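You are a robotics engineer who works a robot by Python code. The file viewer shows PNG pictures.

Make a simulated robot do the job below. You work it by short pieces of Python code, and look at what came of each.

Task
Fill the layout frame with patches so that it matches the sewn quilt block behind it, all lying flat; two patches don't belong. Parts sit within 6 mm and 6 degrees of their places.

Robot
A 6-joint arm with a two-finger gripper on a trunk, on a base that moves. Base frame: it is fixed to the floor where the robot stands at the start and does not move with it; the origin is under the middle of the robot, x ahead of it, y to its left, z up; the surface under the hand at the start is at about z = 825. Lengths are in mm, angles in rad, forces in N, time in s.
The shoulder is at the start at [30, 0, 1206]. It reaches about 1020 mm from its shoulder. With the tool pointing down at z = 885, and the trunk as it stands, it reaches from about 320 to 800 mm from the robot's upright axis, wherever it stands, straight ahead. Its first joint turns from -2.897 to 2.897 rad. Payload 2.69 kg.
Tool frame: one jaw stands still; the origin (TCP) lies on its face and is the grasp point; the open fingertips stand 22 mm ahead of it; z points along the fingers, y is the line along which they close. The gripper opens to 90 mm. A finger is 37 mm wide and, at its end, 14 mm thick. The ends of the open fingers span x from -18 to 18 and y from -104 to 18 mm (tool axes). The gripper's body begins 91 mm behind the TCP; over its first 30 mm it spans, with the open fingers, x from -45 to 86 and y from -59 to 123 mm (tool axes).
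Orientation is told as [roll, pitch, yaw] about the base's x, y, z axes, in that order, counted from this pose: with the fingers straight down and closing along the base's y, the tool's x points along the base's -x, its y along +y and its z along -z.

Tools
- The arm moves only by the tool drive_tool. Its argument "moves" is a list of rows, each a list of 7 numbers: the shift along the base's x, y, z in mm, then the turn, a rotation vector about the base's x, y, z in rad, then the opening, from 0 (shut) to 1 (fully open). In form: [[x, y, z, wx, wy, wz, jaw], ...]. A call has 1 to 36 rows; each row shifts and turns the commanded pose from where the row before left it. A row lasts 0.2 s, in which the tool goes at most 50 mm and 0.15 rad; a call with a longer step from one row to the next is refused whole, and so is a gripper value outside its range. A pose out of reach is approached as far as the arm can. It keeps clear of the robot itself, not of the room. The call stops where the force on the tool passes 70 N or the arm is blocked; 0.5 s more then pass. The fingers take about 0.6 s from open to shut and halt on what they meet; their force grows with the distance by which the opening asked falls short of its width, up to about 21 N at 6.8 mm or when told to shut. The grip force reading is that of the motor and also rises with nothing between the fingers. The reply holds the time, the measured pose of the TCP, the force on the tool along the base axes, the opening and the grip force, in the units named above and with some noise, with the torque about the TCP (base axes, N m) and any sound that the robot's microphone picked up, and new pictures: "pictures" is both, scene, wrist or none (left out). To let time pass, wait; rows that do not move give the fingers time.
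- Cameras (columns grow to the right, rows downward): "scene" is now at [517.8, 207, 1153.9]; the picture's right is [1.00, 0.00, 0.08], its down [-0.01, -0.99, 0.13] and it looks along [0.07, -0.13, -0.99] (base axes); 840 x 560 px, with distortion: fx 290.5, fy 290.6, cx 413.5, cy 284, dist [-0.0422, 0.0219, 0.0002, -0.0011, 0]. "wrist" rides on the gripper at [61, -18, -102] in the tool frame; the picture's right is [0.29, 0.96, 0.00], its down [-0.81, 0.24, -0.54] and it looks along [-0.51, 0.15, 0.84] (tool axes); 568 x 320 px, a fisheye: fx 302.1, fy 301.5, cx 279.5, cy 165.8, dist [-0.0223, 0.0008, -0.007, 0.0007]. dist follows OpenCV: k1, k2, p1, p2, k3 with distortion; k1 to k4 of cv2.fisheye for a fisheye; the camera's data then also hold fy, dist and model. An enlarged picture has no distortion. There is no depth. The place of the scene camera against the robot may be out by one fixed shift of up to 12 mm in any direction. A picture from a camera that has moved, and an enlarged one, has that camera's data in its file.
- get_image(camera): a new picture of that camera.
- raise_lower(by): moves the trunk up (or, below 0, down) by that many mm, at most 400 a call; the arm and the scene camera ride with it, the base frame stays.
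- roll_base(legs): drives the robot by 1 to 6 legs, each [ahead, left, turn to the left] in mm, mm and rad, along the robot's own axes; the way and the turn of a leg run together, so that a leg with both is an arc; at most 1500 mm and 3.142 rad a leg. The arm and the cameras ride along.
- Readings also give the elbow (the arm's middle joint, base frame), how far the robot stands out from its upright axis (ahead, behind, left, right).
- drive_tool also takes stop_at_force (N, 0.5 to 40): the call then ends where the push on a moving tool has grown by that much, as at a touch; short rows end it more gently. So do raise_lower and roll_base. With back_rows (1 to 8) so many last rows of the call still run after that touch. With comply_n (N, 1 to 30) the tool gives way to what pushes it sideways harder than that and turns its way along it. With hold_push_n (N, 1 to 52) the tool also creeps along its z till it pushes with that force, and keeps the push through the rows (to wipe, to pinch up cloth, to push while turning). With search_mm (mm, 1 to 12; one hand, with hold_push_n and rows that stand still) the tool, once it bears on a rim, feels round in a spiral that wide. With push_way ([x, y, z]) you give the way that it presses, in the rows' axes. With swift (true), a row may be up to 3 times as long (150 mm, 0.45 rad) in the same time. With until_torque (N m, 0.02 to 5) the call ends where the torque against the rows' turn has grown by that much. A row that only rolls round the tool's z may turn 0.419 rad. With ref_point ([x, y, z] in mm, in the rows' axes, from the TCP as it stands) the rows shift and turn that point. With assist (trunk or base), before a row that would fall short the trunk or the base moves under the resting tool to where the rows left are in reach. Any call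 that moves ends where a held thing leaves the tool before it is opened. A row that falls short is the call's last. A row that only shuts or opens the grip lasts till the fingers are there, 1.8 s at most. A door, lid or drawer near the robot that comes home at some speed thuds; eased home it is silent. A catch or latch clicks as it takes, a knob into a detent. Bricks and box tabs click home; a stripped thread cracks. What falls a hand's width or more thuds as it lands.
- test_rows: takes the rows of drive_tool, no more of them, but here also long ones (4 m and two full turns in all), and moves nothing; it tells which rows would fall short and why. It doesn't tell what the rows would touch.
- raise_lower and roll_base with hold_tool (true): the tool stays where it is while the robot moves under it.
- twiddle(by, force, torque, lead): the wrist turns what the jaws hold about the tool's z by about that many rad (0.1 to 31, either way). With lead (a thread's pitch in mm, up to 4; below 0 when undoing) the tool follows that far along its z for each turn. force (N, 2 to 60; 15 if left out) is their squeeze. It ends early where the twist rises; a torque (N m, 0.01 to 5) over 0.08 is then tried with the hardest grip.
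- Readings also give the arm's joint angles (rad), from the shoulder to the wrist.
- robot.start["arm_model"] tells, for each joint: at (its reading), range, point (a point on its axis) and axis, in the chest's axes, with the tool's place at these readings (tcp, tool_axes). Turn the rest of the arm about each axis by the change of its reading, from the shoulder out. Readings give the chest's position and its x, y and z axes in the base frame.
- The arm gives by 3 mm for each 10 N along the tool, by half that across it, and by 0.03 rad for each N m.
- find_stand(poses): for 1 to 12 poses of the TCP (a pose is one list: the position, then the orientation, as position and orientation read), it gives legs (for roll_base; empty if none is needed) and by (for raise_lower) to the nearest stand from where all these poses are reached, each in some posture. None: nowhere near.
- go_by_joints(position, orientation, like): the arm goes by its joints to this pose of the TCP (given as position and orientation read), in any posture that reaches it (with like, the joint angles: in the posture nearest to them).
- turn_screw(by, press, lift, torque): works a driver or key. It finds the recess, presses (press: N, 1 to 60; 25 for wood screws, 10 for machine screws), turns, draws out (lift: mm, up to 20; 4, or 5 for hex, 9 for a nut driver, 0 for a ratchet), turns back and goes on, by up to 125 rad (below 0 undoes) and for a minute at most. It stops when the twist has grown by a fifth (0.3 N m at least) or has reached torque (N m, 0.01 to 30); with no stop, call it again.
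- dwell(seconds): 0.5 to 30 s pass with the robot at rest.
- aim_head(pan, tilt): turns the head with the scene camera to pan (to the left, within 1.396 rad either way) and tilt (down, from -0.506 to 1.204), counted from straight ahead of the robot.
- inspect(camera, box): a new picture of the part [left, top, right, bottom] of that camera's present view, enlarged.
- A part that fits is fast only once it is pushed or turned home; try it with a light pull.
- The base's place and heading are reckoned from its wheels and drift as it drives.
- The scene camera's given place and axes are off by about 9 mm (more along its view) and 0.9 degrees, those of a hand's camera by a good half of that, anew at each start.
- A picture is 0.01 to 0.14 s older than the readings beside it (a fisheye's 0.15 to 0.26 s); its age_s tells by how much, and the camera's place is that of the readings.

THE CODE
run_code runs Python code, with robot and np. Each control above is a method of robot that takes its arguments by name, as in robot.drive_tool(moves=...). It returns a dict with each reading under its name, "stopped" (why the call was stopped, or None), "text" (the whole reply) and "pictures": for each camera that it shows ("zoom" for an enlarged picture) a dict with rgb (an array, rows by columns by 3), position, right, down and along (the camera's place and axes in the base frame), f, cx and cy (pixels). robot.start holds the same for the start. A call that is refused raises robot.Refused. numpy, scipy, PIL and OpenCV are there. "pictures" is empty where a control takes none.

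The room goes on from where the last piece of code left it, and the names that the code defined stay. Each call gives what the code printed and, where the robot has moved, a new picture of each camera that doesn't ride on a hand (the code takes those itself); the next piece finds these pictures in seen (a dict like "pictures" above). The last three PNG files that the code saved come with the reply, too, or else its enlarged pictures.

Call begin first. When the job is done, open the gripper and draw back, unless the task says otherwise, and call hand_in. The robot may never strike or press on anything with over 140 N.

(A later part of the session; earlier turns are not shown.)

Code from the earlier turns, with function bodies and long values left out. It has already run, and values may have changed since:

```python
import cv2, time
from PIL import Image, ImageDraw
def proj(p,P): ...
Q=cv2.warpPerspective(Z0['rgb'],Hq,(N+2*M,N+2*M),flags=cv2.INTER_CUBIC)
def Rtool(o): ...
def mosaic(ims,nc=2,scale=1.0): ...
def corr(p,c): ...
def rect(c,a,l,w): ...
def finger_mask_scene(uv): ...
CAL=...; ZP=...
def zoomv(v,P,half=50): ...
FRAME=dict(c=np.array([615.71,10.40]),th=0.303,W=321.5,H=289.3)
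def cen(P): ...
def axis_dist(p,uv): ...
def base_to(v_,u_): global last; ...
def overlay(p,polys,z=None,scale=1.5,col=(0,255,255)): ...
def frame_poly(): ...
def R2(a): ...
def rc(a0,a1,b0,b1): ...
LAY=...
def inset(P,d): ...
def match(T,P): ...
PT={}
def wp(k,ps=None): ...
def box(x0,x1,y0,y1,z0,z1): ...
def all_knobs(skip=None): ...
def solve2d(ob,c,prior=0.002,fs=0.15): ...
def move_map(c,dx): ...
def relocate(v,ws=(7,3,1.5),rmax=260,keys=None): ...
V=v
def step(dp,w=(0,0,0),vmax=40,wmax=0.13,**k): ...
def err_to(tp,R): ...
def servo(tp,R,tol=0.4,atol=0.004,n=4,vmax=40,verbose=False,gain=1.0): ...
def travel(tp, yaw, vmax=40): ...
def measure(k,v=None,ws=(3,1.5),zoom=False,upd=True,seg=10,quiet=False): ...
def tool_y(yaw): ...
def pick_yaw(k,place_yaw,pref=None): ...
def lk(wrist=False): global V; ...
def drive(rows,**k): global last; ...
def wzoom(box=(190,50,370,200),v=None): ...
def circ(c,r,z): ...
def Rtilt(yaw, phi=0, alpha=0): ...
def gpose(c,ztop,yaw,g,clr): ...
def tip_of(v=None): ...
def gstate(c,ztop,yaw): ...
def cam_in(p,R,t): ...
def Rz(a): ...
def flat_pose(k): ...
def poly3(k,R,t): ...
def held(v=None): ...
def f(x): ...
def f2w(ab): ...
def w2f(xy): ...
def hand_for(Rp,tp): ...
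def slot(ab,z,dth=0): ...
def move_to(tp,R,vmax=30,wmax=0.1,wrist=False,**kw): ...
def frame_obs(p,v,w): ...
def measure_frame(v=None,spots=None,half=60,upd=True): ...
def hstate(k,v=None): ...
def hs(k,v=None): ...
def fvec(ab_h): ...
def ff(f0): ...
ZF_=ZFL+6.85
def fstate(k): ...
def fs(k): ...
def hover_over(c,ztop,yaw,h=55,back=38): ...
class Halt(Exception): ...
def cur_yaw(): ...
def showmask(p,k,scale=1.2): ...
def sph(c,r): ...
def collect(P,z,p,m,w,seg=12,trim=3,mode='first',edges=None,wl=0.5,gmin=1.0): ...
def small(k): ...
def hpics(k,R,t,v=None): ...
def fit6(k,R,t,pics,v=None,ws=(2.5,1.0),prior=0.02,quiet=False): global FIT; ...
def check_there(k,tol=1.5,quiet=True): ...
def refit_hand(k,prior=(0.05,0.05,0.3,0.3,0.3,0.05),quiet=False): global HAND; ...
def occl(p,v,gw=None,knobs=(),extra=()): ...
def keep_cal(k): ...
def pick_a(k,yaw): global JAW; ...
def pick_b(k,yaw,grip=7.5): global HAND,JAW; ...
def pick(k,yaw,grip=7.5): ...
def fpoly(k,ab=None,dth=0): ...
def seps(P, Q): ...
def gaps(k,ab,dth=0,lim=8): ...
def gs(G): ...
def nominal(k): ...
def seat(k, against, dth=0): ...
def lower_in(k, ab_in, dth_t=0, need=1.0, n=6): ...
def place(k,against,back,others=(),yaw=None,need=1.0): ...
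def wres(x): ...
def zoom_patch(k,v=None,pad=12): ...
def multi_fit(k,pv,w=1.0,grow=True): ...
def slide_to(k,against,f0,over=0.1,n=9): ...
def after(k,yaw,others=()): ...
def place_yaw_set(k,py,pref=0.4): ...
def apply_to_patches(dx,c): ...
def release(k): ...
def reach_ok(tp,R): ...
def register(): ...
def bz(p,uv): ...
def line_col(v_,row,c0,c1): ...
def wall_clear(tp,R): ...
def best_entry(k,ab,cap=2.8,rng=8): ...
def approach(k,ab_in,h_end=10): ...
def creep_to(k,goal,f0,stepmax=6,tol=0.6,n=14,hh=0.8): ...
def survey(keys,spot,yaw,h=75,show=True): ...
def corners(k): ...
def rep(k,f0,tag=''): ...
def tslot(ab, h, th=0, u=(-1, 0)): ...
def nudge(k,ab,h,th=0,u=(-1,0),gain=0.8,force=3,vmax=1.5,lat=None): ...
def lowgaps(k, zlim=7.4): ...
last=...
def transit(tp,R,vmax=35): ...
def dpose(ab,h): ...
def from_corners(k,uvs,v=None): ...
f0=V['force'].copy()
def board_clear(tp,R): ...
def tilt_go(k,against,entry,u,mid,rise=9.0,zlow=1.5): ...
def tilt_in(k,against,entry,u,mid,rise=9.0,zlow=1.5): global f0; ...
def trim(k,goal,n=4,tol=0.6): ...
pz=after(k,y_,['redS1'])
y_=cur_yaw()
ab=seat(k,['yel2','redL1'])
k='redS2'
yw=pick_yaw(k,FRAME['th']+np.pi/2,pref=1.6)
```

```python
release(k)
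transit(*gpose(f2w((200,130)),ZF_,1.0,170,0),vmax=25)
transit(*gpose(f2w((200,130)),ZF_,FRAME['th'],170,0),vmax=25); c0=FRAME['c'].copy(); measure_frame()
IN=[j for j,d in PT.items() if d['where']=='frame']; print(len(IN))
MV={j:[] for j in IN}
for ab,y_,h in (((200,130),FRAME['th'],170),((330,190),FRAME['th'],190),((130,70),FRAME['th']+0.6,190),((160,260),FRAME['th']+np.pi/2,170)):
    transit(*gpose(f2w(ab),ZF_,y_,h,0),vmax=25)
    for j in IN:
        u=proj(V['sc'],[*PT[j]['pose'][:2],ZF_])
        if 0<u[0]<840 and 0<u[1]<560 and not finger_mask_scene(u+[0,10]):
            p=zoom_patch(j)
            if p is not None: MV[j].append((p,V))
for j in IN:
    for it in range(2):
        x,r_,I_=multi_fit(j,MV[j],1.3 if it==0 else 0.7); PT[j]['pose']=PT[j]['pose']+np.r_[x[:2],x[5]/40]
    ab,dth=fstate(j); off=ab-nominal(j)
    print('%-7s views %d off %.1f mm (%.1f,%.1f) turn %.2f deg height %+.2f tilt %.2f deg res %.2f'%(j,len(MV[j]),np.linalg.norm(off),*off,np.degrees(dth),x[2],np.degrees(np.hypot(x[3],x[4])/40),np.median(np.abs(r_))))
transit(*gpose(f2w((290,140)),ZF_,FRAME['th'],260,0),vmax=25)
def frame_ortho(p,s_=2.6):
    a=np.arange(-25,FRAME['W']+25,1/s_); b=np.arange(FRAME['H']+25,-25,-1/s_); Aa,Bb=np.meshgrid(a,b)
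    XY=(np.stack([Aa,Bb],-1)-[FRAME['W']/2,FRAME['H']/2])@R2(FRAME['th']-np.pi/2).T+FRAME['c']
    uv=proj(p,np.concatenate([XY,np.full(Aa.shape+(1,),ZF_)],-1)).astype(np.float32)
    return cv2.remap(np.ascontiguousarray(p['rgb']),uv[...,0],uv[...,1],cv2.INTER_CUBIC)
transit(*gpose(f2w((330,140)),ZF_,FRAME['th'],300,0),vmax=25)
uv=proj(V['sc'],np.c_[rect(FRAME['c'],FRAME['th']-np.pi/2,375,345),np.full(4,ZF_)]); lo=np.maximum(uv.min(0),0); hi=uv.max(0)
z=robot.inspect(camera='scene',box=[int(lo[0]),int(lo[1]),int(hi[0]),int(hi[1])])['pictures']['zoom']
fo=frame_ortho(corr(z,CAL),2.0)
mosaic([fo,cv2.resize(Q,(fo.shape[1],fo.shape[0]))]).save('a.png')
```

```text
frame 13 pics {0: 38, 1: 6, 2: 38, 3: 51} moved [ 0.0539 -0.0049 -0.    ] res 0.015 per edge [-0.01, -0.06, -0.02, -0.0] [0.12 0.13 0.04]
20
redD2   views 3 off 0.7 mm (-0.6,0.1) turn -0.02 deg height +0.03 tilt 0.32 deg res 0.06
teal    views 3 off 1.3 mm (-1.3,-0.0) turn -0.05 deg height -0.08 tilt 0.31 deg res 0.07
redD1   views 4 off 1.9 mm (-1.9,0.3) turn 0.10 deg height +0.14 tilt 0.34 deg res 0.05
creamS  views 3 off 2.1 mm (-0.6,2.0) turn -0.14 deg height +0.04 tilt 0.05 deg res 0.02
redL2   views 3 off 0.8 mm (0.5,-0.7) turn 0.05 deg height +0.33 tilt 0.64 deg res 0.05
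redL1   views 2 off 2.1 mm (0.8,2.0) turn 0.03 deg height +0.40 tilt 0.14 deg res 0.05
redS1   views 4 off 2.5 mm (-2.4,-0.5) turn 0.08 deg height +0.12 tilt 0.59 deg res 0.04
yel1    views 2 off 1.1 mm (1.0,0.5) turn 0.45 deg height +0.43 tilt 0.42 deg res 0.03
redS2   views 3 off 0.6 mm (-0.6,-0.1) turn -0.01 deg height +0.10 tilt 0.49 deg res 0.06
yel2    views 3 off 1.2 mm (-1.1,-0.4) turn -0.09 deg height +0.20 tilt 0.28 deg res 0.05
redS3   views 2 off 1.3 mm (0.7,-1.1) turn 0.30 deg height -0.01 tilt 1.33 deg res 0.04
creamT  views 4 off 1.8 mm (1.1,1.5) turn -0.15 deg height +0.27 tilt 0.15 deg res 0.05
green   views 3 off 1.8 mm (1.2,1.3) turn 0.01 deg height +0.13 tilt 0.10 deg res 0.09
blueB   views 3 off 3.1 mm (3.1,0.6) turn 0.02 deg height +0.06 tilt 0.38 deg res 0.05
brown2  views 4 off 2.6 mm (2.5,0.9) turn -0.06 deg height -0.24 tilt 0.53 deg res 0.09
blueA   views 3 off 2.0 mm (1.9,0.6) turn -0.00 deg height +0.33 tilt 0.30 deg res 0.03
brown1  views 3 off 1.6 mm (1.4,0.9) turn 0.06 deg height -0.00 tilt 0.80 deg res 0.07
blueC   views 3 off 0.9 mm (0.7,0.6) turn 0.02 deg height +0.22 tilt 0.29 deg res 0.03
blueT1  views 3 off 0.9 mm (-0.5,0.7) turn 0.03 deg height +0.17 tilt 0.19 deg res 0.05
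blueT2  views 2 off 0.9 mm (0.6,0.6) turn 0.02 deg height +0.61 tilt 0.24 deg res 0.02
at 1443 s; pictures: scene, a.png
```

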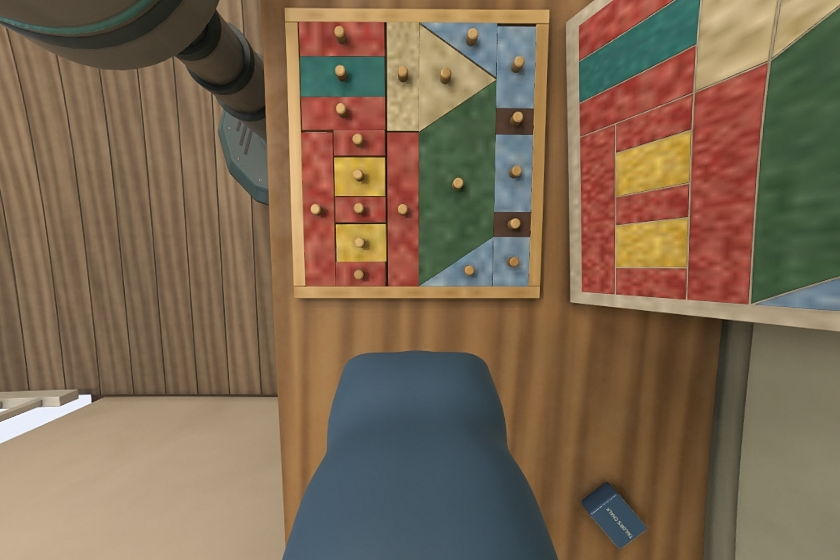

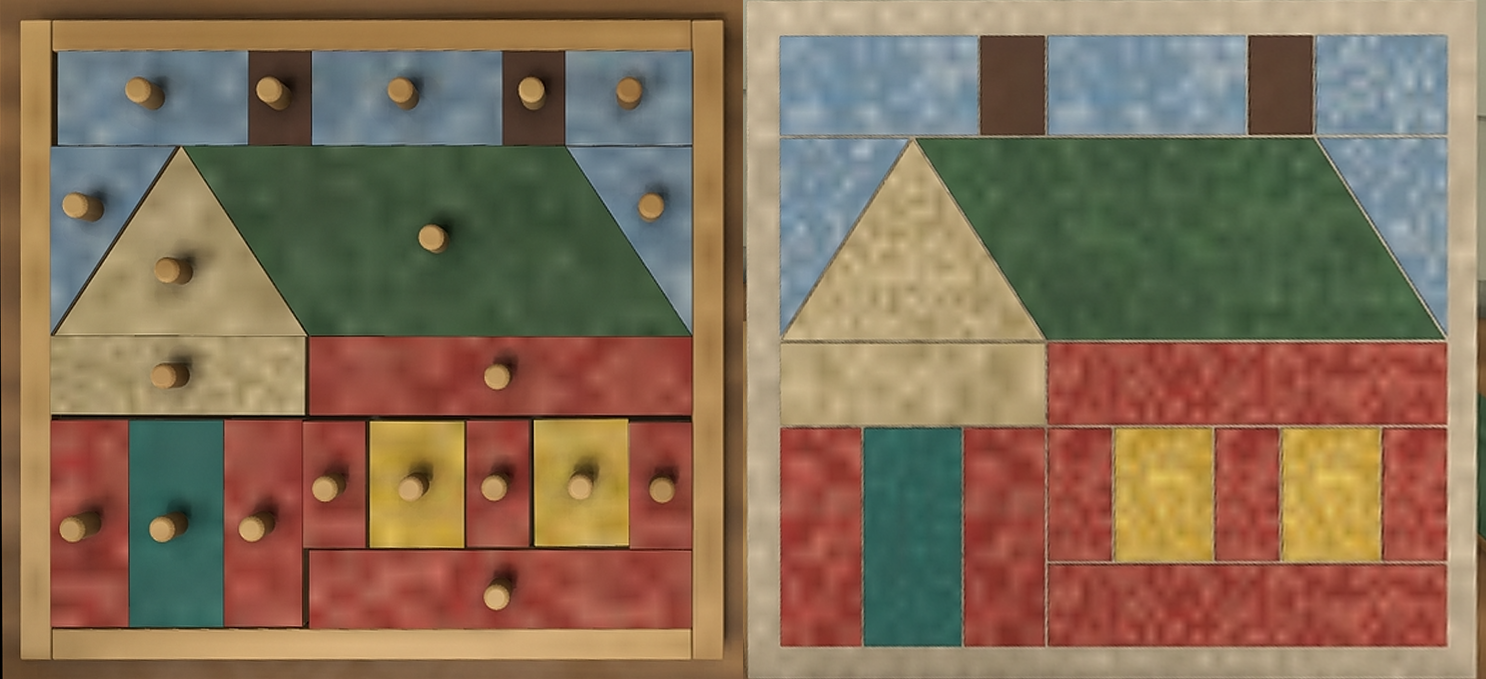

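```python
ims=[]
for ab,y_,h in (((345,140),FRAME['th'],110),((300,215),FRAME['th']+np.pi/2,110),((390,110),FRAME['th']+0.2,80)):
    transit(*gpose(f2w(ab),ZF_,y_,h,0),vmax=25)
    for j in ('redS3','blueT2'):
        u=proj(V['sc'],[*PT[j]['pose'][:2],ZF_])
        if 0<u[0]<840 and 0<u[1]<560 and not finger_mask_scene(u+[0,10]):
            p=zoom_patch(j,pad=25)
            if p is not None: MV[j].append((p,V)); ims.append(p['rgb'])
for j in ('redS3','blueT2'):
    x,r_,I_=multi_fit(j,MV[j],0.7); print(j,len(MV[j]),'height %+.2f tilt %.2f deg'%(x[2],np.degrees(np.hypot(x[3],x[4])/40)))
mosaic(ims,3,0.6).save('b.png')
transit(*gpose(f2w((150,150)),ZF_,FRAME['th'],180,0),vmax=25)
transit(*gpose(f2w((-20,230)),ZF_,FRAME['th'],200,0),vmax=25)
for j in ('purple','greenX'): measure(j,upd=False)
JAW=1.0
move_to(np.r_[f2w((60,40)),1130],Rtool([0,0,FRAME['th']]),vmax=25)
print(last['text'])
```

```text
redS3 5 height +0.10 tilt 0.74 deg
blueT2 5 height +0.39 tilt 0.06 deg
measure purple 28 edges [0, 1, 2, 3] moved [-0.166 -0.123  0.   ] res 0.047 out 0 sg [0.24 0.34 0.39]
measure greenX 20 edges [0, 1, 2, 3] moved [-0.222  0.065  0.002] res 0.073 out 0 sg [0.35 0.29 0.76]
time: 1464.4
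position: [487.0, 64.4, 1126.0]
orientation: [0.0, 0.001, 0.3]
ft_force: [-0.5, 0.1, 0.6]
mean force: [0.04, -0.03, -0.03]
ft_torque: [0.02, -0.04, -0.02]
grip_width: 89.6
grasp_force: 0.1
joint angles: [0.305, 0.059, 0.0, 2.323, -0.002, 0.759, -0.609]
elbow: [210.3, 151.7, 1607.5]
trunk travel left (down, up): [-276.0, 264.0]
robot x, y, heading: [120.0, 172.1, -0.005]
stands out: [425.0, 270.0, 270.0, 270.0]
chest position: [122.9, 171.4, 1206.3]
chest axes: [[1.0, -0.0057, -0.0017], [0.0057, 1.0, 0.0004], [0.0017, -0.0004, 1.0]]
head pan, tilt: [0.002, 0.398]
at 1464 s; pictures: scene, b.png
```

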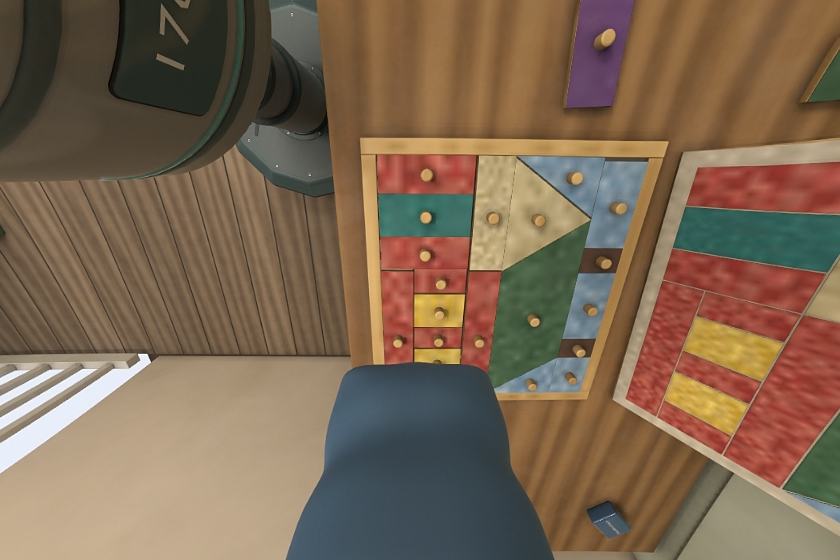

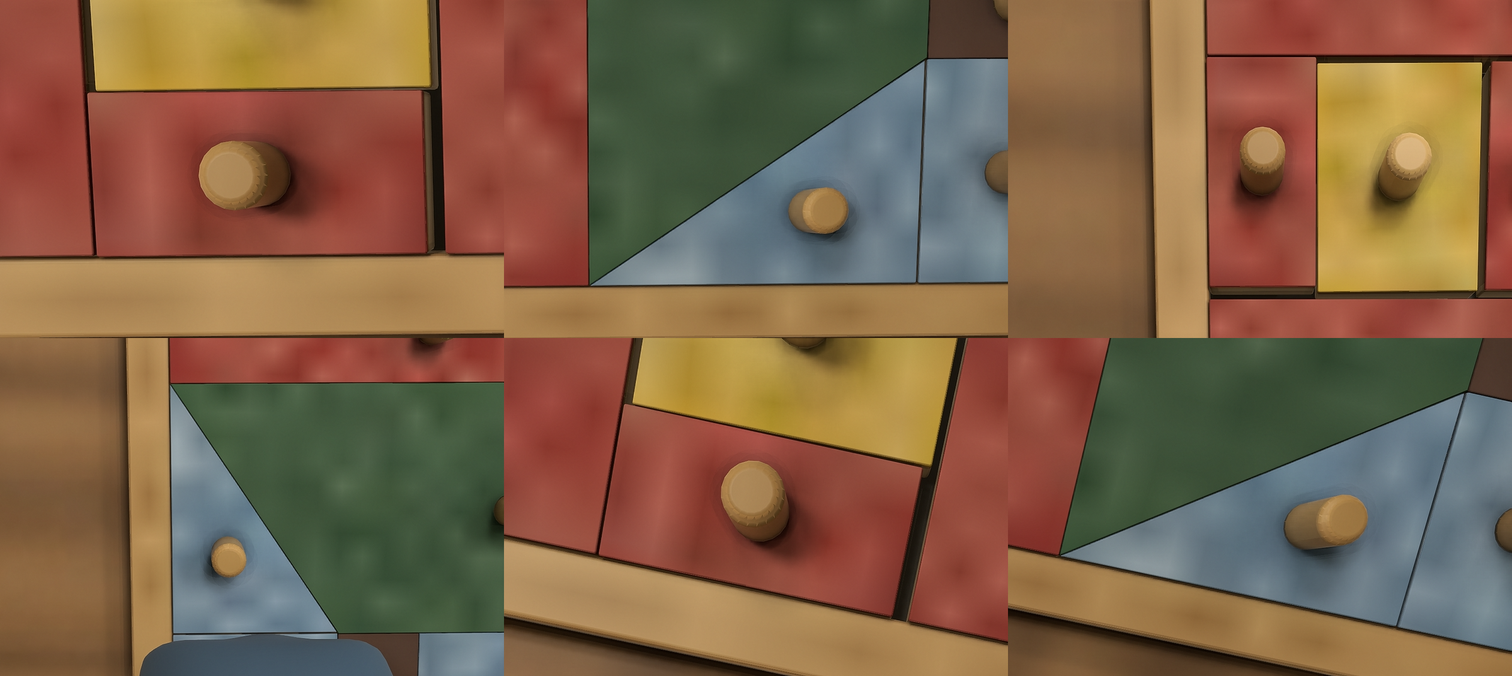

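Request:
hand_in()

```text
Handed in.
```

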